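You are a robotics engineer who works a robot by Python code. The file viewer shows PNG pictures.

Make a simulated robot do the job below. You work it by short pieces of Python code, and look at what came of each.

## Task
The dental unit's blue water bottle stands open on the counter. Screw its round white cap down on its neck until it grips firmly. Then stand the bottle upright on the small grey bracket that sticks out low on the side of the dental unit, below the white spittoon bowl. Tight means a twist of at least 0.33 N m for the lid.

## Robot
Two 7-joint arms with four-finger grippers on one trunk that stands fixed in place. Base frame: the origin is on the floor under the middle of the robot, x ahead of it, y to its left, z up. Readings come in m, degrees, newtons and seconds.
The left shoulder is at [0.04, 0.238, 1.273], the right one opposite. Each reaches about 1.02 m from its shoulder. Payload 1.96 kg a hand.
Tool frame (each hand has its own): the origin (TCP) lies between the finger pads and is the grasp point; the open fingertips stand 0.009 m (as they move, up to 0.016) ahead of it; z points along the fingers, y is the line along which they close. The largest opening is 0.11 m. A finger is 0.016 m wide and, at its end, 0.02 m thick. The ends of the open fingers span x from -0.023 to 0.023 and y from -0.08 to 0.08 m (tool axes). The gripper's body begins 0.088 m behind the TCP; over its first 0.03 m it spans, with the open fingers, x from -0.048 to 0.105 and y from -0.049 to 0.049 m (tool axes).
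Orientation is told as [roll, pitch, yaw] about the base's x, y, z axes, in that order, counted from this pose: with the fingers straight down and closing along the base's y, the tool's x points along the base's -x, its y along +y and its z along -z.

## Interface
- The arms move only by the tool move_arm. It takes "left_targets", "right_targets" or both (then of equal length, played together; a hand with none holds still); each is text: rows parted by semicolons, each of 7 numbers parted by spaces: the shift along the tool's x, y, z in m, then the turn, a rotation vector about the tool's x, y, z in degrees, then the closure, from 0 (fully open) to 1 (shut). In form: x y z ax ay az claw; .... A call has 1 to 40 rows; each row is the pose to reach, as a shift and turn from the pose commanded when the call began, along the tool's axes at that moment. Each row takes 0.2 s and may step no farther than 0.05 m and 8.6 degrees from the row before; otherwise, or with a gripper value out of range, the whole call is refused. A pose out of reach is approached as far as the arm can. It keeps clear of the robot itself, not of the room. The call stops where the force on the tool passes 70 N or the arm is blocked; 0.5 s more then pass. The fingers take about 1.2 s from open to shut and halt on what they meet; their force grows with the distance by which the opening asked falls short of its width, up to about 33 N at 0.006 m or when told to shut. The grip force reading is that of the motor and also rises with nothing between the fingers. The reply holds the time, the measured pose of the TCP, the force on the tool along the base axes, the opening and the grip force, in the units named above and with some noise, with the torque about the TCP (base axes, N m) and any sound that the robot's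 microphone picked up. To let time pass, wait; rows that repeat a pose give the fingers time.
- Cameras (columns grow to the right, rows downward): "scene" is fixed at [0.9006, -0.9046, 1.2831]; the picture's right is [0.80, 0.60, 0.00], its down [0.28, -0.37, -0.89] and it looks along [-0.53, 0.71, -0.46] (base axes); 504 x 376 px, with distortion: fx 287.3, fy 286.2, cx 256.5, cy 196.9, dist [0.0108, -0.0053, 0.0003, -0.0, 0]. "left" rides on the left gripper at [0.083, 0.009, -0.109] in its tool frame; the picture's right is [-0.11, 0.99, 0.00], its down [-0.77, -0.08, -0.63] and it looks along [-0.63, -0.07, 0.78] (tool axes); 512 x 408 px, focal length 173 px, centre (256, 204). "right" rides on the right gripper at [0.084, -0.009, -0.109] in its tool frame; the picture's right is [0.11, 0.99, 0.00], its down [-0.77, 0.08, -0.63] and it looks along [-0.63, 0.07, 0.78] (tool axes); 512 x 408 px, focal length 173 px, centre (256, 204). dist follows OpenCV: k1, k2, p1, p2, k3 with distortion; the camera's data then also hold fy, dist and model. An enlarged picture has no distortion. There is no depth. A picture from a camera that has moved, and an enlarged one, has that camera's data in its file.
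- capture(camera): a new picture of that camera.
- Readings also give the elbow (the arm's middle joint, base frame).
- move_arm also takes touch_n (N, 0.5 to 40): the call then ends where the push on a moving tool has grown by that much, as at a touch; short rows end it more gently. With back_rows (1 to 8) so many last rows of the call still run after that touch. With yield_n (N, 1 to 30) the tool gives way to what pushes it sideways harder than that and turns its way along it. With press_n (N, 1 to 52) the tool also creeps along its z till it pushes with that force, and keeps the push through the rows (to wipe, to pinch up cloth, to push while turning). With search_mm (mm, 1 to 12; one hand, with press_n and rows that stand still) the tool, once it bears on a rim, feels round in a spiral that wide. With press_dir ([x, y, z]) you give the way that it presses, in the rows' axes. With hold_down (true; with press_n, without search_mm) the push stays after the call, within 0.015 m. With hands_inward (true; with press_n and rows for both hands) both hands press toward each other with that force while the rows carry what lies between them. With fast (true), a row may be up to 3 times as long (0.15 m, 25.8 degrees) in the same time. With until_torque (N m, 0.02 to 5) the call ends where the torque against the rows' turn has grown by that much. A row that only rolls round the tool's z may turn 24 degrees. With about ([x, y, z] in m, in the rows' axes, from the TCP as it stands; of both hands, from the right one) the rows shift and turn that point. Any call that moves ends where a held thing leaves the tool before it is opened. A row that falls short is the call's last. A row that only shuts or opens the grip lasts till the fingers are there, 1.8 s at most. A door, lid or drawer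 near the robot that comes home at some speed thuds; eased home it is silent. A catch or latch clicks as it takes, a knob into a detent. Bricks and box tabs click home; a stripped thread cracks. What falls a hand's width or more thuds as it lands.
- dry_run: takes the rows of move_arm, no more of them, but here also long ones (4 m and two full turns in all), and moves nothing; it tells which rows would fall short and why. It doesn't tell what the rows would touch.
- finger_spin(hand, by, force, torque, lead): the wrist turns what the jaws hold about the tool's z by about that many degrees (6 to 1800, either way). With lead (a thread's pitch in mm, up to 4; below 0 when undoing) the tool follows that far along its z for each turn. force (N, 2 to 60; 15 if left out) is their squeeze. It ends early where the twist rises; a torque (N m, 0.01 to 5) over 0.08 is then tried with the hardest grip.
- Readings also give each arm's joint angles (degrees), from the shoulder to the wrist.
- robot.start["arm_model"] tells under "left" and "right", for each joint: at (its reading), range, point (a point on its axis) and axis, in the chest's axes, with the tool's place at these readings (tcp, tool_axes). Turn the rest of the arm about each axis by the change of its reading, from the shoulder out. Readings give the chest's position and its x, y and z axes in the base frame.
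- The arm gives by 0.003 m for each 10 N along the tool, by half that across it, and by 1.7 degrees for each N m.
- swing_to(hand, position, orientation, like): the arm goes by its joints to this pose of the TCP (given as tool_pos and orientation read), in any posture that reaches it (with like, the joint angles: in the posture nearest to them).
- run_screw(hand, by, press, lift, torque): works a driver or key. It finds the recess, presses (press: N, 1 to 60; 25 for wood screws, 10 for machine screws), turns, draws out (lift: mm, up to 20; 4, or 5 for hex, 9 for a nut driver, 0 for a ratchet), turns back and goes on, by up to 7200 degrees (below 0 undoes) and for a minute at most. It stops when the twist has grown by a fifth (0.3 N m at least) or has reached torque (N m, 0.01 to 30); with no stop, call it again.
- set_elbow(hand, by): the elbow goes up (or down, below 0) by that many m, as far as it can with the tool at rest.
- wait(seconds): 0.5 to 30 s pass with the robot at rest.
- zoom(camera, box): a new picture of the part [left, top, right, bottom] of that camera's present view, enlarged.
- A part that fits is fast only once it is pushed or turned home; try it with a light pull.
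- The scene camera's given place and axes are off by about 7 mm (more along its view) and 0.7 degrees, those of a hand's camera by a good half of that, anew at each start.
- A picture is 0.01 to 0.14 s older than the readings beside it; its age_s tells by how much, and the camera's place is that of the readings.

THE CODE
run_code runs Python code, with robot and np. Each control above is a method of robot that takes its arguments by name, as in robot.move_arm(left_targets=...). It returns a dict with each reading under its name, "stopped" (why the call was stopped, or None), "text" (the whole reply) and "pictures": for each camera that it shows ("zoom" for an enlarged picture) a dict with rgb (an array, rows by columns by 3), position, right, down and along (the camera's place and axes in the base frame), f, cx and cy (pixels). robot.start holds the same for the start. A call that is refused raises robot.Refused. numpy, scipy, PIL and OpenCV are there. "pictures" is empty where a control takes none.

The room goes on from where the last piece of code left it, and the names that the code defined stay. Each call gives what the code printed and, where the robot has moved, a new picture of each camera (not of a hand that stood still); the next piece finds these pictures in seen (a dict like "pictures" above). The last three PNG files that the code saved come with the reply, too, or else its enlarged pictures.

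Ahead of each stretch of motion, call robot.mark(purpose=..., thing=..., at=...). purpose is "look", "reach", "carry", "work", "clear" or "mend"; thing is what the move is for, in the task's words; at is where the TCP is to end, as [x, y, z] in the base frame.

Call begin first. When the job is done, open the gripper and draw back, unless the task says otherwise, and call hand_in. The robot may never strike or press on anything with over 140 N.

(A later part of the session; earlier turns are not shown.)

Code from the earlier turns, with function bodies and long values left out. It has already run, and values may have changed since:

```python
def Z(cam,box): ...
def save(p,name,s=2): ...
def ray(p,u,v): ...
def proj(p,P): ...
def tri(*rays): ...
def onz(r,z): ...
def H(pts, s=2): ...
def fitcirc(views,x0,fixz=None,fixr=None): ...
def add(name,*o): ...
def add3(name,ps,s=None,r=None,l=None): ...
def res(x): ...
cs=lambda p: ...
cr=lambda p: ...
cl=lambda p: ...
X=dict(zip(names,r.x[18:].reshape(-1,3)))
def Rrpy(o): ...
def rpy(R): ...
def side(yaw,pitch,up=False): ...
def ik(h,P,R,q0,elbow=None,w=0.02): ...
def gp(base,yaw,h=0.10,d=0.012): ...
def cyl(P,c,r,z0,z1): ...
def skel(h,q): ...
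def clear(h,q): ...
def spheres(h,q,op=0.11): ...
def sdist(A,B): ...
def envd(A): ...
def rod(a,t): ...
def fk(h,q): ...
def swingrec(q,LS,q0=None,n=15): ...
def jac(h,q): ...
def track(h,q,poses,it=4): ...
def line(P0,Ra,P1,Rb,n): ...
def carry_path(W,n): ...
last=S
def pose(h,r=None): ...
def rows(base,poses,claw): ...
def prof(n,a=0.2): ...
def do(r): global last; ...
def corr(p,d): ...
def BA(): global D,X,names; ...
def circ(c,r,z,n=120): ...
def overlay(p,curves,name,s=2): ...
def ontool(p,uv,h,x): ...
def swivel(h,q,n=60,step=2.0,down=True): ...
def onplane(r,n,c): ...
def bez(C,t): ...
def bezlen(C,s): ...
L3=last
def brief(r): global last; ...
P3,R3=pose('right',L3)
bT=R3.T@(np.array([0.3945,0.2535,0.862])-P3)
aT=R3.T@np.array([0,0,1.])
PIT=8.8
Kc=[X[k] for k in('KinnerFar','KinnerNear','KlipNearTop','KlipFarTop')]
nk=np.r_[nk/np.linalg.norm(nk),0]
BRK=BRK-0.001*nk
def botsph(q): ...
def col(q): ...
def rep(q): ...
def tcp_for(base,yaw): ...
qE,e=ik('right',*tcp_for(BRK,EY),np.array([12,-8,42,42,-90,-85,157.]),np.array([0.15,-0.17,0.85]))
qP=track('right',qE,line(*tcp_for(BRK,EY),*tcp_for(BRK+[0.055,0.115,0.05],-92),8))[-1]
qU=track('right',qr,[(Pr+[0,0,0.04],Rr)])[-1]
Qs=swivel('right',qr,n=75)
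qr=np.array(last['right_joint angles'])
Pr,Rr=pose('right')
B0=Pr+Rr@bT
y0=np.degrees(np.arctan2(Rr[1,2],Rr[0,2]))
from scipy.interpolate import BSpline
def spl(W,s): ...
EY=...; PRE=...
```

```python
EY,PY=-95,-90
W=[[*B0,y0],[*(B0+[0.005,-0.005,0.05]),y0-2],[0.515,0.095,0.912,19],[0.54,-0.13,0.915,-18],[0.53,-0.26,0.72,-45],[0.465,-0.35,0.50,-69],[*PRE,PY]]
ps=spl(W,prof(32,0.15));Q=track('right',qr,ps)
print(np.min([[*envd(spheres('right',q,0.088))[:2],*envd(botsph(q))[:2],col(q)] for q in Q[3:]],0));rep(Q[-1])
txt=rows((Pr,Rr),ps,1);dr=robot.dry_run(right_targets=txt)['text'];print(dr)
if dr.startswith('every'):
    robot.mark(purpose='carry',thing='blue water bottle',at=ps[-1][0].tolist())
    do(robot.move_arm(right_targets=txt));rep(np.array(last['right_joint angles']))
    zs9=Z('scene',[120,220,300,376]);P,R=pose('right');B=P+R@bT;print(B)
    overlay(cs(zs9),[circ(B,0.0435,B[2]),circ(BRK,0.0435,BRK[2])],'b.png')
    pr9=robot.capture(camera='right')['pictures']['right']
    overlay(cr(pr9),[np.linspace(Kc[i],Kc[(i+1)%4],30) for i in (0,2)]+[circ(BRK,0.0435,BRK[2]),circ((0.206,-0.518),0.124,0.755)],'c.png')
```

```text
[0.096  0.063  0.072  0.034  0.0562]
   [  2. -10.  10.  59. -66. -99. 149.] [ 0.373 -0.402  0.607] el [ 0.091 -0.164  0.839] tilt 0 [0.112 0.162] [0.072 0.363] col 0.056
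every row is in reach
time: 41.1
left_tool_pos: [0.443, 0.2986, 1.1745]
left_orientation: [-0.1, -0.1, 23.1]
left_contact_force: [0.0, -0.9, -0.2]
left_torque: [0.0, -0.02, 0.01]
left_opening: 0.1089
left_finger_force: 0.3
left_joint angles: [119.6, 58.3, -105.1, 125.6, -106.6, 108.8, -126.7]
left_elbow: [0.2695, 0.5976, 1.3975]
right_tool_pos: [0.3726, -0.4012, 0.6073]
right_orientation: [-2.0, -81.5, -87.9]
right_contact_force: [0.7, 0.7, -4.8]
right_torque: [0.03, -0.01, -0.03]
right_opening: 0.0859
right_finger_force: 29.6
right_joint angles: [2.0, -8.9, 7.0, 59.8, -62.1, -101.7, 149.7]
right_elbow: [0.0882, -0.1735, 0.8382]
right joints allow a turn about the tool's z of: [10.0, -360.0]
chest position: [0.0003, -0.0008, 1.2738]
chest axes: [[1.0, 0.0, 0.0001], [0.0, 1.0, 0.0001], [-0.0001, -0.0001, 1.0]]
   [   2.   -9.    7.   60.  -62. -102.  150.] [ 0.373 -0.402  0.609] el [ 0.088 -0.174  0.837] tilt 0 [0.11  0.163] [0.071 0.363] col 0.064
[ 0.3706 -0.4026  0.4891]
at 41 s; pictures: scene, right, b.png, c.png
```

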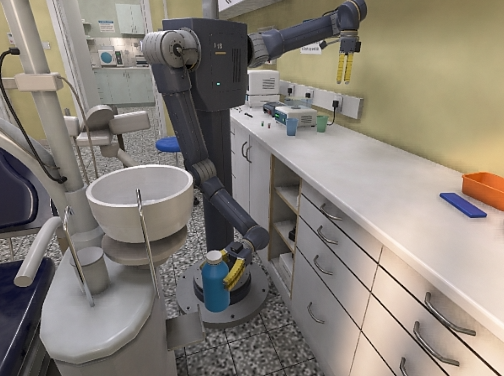

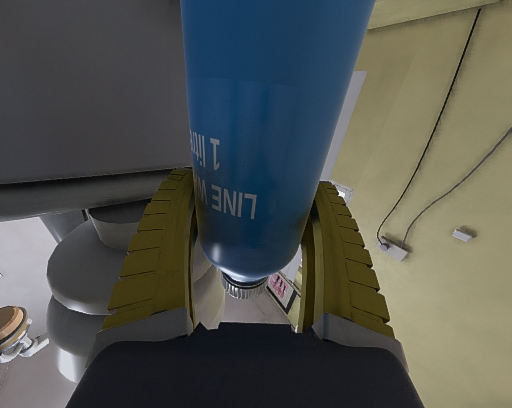

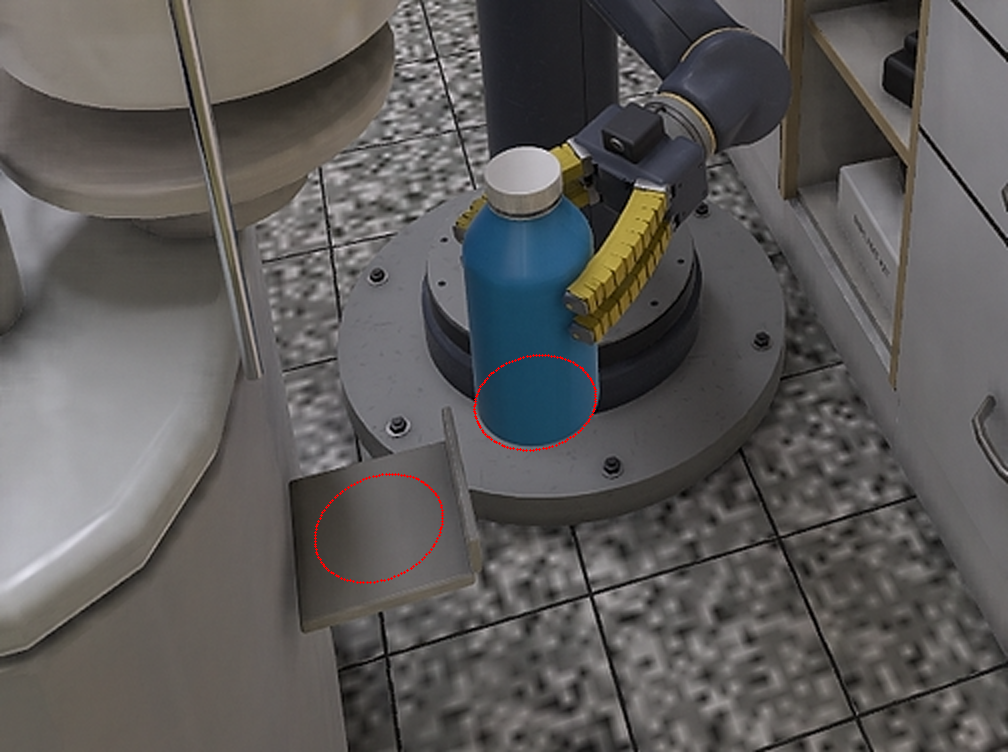

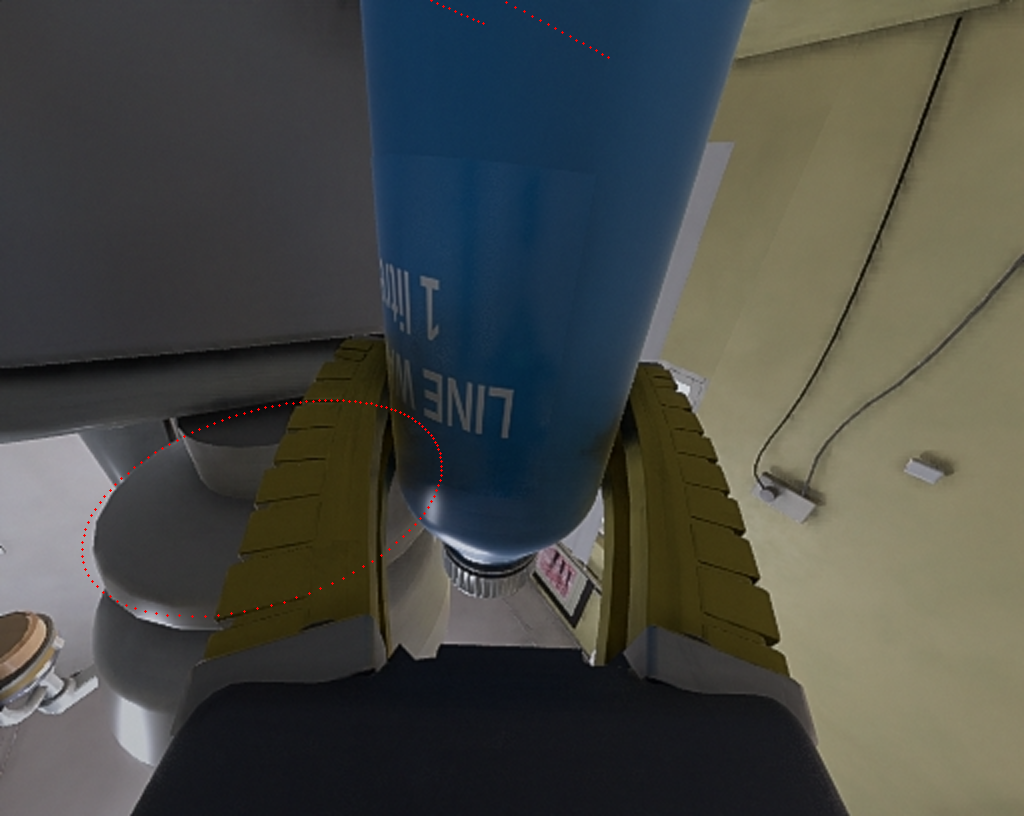

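```python
qr=np.array(last['right_joint angles']);Pr,Rr=pose('right');B=Pr+Rr@bT;EY=-93
W=[[*B,-90],[*(B*0.5+(BRK+[0,0,0.05])*0.5),-91.5],[*(BRK+[0,0,0.052]),EY],[*(BRK+[0,0,0.046]),EY],[*(BRK+[0,0,0.014]),EY]]
ps=spl(W,prof(13,0.35));Q=track('right',qr,ps)
for (P,R) in ps:b=P+R@bT;print(round((b-BRK)@nk,4),round(b[2],4),end=' | ')
rep(Q[-1])
txt=rows((Pr,Rr),ps,1);dr=robot.dry_run(right_targets=rows((Pr,Rr),ps+[tcp_for(BRK-[0,0,0.008],EY)],1))['text'];print(dr)
if dr.startswith('every'):
    robot.mark(purpose='carry',thing='blue water bottle',at=tcp_for(BRK,EY)[0].tolist())
    brief(robot.move_arm(right_targets=txt))
    Pr,Rr=pose('right');B=Pr+Rr@bT;print(B)
    if not last['stopped'] and np.linalg.norm(np.array(last['right_contact_force'])-[0,0,-5.3])<2.5 and np.linalg.norm((B-BRK)[:2])<0.005:
        ps=[(Pr-[0,0,d],Rr) for d in np.arange(0.003,0.0241,0.003)]
        do(robot.move_arm(right_targets=rows((Pr,Rr),ps,1),touch_n=4))
    rep(np.array(last['right_joint angles']))
    zs10=Z('scene',[125,235,265,365]);P,R=pose('right');B=P+R@bT;print(B,R@aT)
    save(zs10,'b.png')
```

```text
0.118 0.4891 | 0.1122 0.4891 | 0.1025 0.4891 | 0.089 0.489 | 0.0716 0.4891 | 0.054 0.4891 | 0.0364 0.4891 | 0.0188 0.4888 | 0.0028 0.4839 | 0.0002 0.4704 | 0.0 0.4605 | 0.0 0.4545 | 0.0 0.4525 |    [  1.   0.  11.  53. -59. -94. 153.] [ 0.328 -0.517  0.571] el [ 0.084 -0.245  0.832] tilt 0 [0.066 0.277] [0.079 0.483] col 0.119
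every row is in reach
44.0 {'left_tool_pos': [0.4432, 0.2985, 1.1745], 'left_orientation': [-0.1, -0.1, 23.1], 'left_contact_force': [0.1, 0.3, 0.2], 'left_torque': [-0.01, 0.0, -0.02], 'left_opening': 0.1089, 'right_tool_pos': [0.329, -0.5179, 0.5705], 'right_orientation': [0.7, -81.0, -93.6], 'right_contact_force': [0.3, 0.1, -5.4], 'right_torque': [0.0, -0.02, -0.02], 'right_opening': 0.0859} None []
[ 0.3278 -0.5182  0.4523]
time: 45.7
left_tool_pos: [0.4431, 0.2985, 1.1745]
left_orientation: [-0.1, -0.1, 23.1]
left_contact_force: [0.1, 0.0, 0.1]
left_torque: [-0.02, -0.02, 0.03]
left_opening: 0.1089
left_finger_force: 0.2
left_joint angles: [119.6, 58.3, -105.1, 125.6, -106.6, 108.8, -126.7]
left_elbow: [0.2695, 0.5976, 1.3975]
right_tool_pos: [0.3271, -0.5172, 0.5576]
right_orientation: [0.3, -81.0, -93.1]
right_contact_force: [0.0, 0.3, -4.7]
right_torque: [-0.01, -0.03, 0.02]
right_opening: 0.0859
right_finger_force: 29.8
right_joint angles: [2.9, -0.1, 11.7, 48.8, -60.9, -93.2, 155.4]
right_elbow: [0.096, -0.2454, 0.8311]
right joints allow a turn about the tool's z of: [20.0, -360.0]
chest position: [0.0004, -0.0009, 1.2738]
chest axes: [[1.0, 0.0, 0.0], [0.0, 1.0, 0.0001], [0.0, -0.0001, 1.0]]
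stopped in row 6 (right hand): the force on the tool changed by as much as was asked; the commanded pose now lies on the row's line, as far along as the tool got
   [  3.  -0.  12.  49. -61. -93. 155.] [ 0.327 -0.517  0.558] el [ 0.095 -0.244  0.833] tilt 0 [0.068 0.278] [0.092 0.484] col 0.121
[ 0.3258 -0.5175  0.4394] [-0.001  -0.0034  1.    ]
at 46 s; pictures: scene, right, b.png
```

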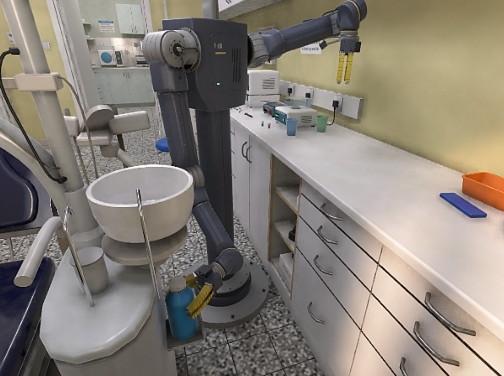

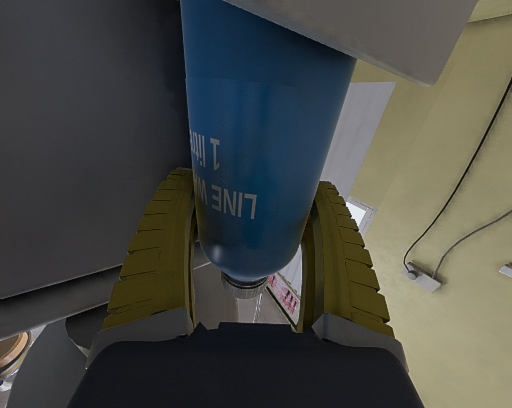

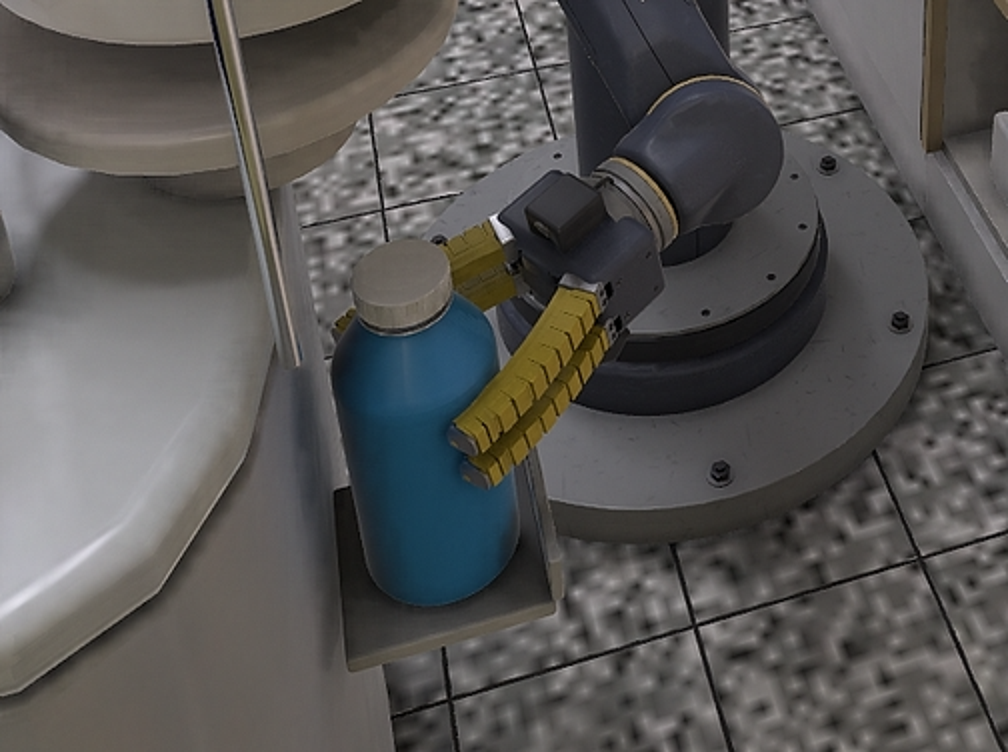

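```python
qr=np.array(last['right_joint angles']);Pr,Rr=pose('right')
back=-np.r_[Rr[:2,2],0];back/=np.linalg.norm(back)
Pd=Pr-[0,0,0.001];T=Pd+back*0.135+[0.02,0,0.04]
ps=[(Pd,Rr),(Pd,Rr)]+[(p,Rr) for p in bezlen([Pd,Pd+back*0.09,T],prof(9,0.35))]
Q=track('right',qr,ps);rep(Q[-1])
txt=rows((Pr,Rr),ps,np.r_[1,np.zeros(10)]);dr=robot.dry_run(right_targets=txt)['text'];print(dr)
if dr.startswith('every'):
    robot.mark(purpose='clear',thing='blue water bottle',at=T.tolist())
    do(robot.move_arm(right_targets=txt))
    zs11=Z('scene',[125,235,265,365]);overlay(cs(zs11),[circ(B,0.0435,0.441),circ(B,0.025,0.439+0.209,50)],'b.png')
    zr11=Z('right',[110,10,400,260]);save(zr11,'c.png')
```

```text
[   2.  -12.   10.   57.  -64. -103.  154.] [ 0.354 -0.382  0.597] el [ 0.09  -0.154  0.841] tilt 0 [0.123 0.152] [0.077 0.357] col 0.047
every row is in reach
time: 48.9
left_tool_pos: [0.4431, 0.2986, 1.1745]
left_orientation: [-0.1, -0.1, 23.1]
left_contact_force: [0.3, -0.3, 0.0]
left_torque: [0.0, -0.01, -0.01]
left_opening: 0.1089
left_finger_force: 0.1
left_joint angles: [119.6, 58.3, -105.1, 125.6, -106.6, 108.8, -126.7]
left_elbow: [0.2695, 0.5976, 1.3975]
right_tool_pos: [0.3574, -0.3819, 0.5952]
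right_orientation: [0.4, -80.9, -93.2]
right_contact_force: [0.0, -0.3, -0.6]
right_torque: [-0.01, 0.0, -0.01]
right_opening: 0.11
right_finger_force: 0.0
right_joint angles: [2.3, -9.4, 5.0, 56.8, -56.9, -107.7, 155.8]
right_elbow: [0.094, -0.1692, 0.8364]
right joints allow a turn about the tool's z of: [0.0, -360.0]
chest position: [0.0004, -0.0007, 1.2738]
chest axes: [[1.0, 0.0, 0.0], [0.0, 1.0, 0.0], [0.0, 0.0, 1.0]]
at 49 s; pictures: scene, right, b.png, c.png
```

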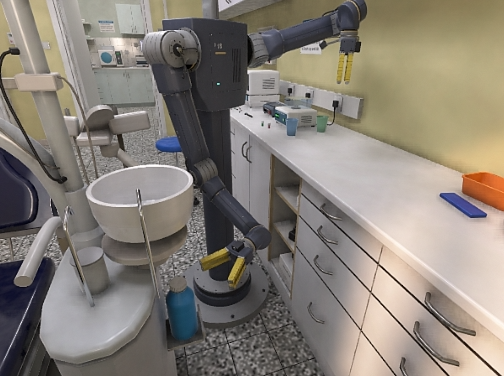

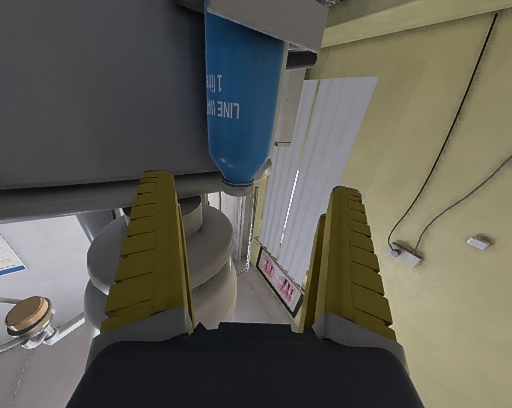

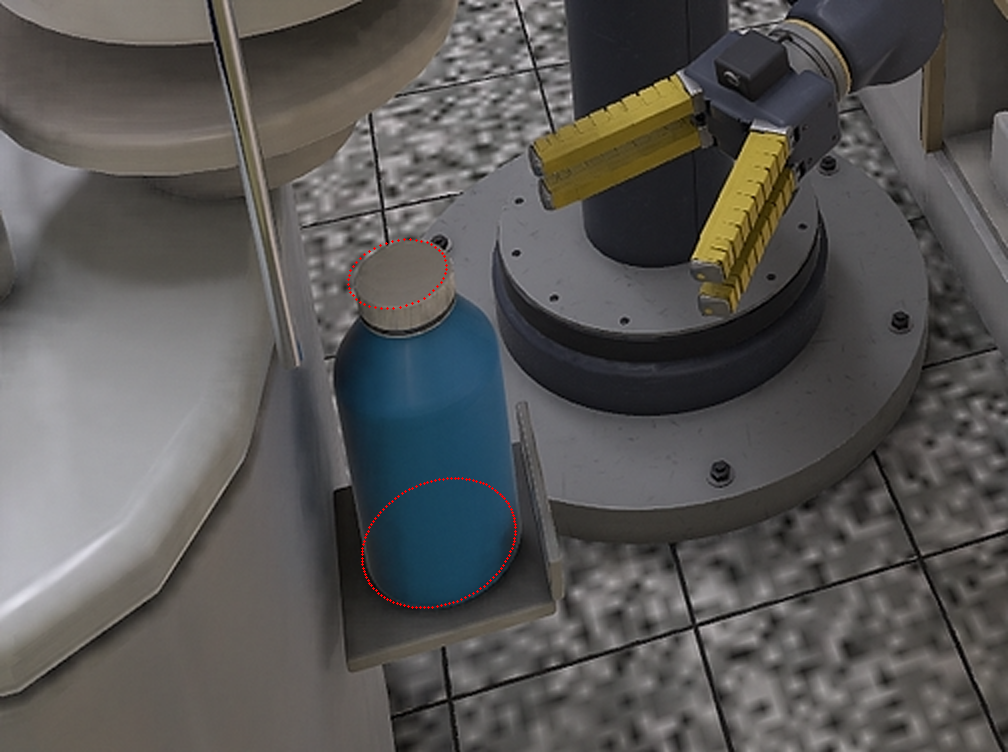

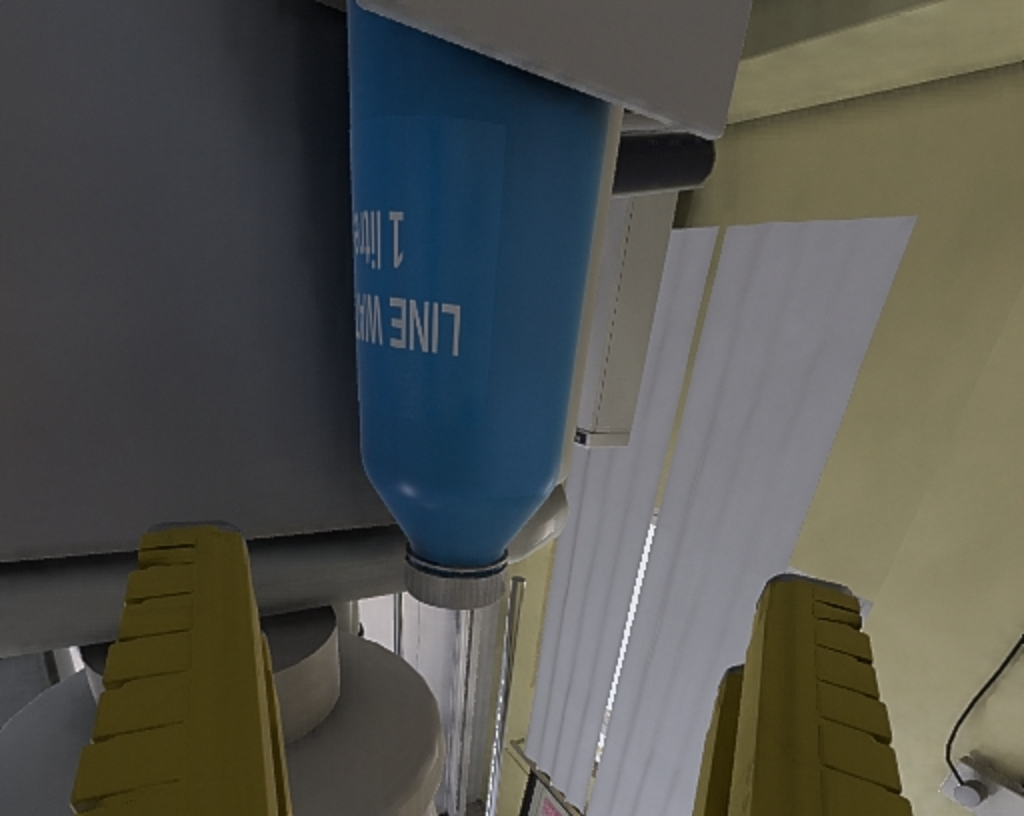

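Request:
hand_in()

```text
Handed in.
```

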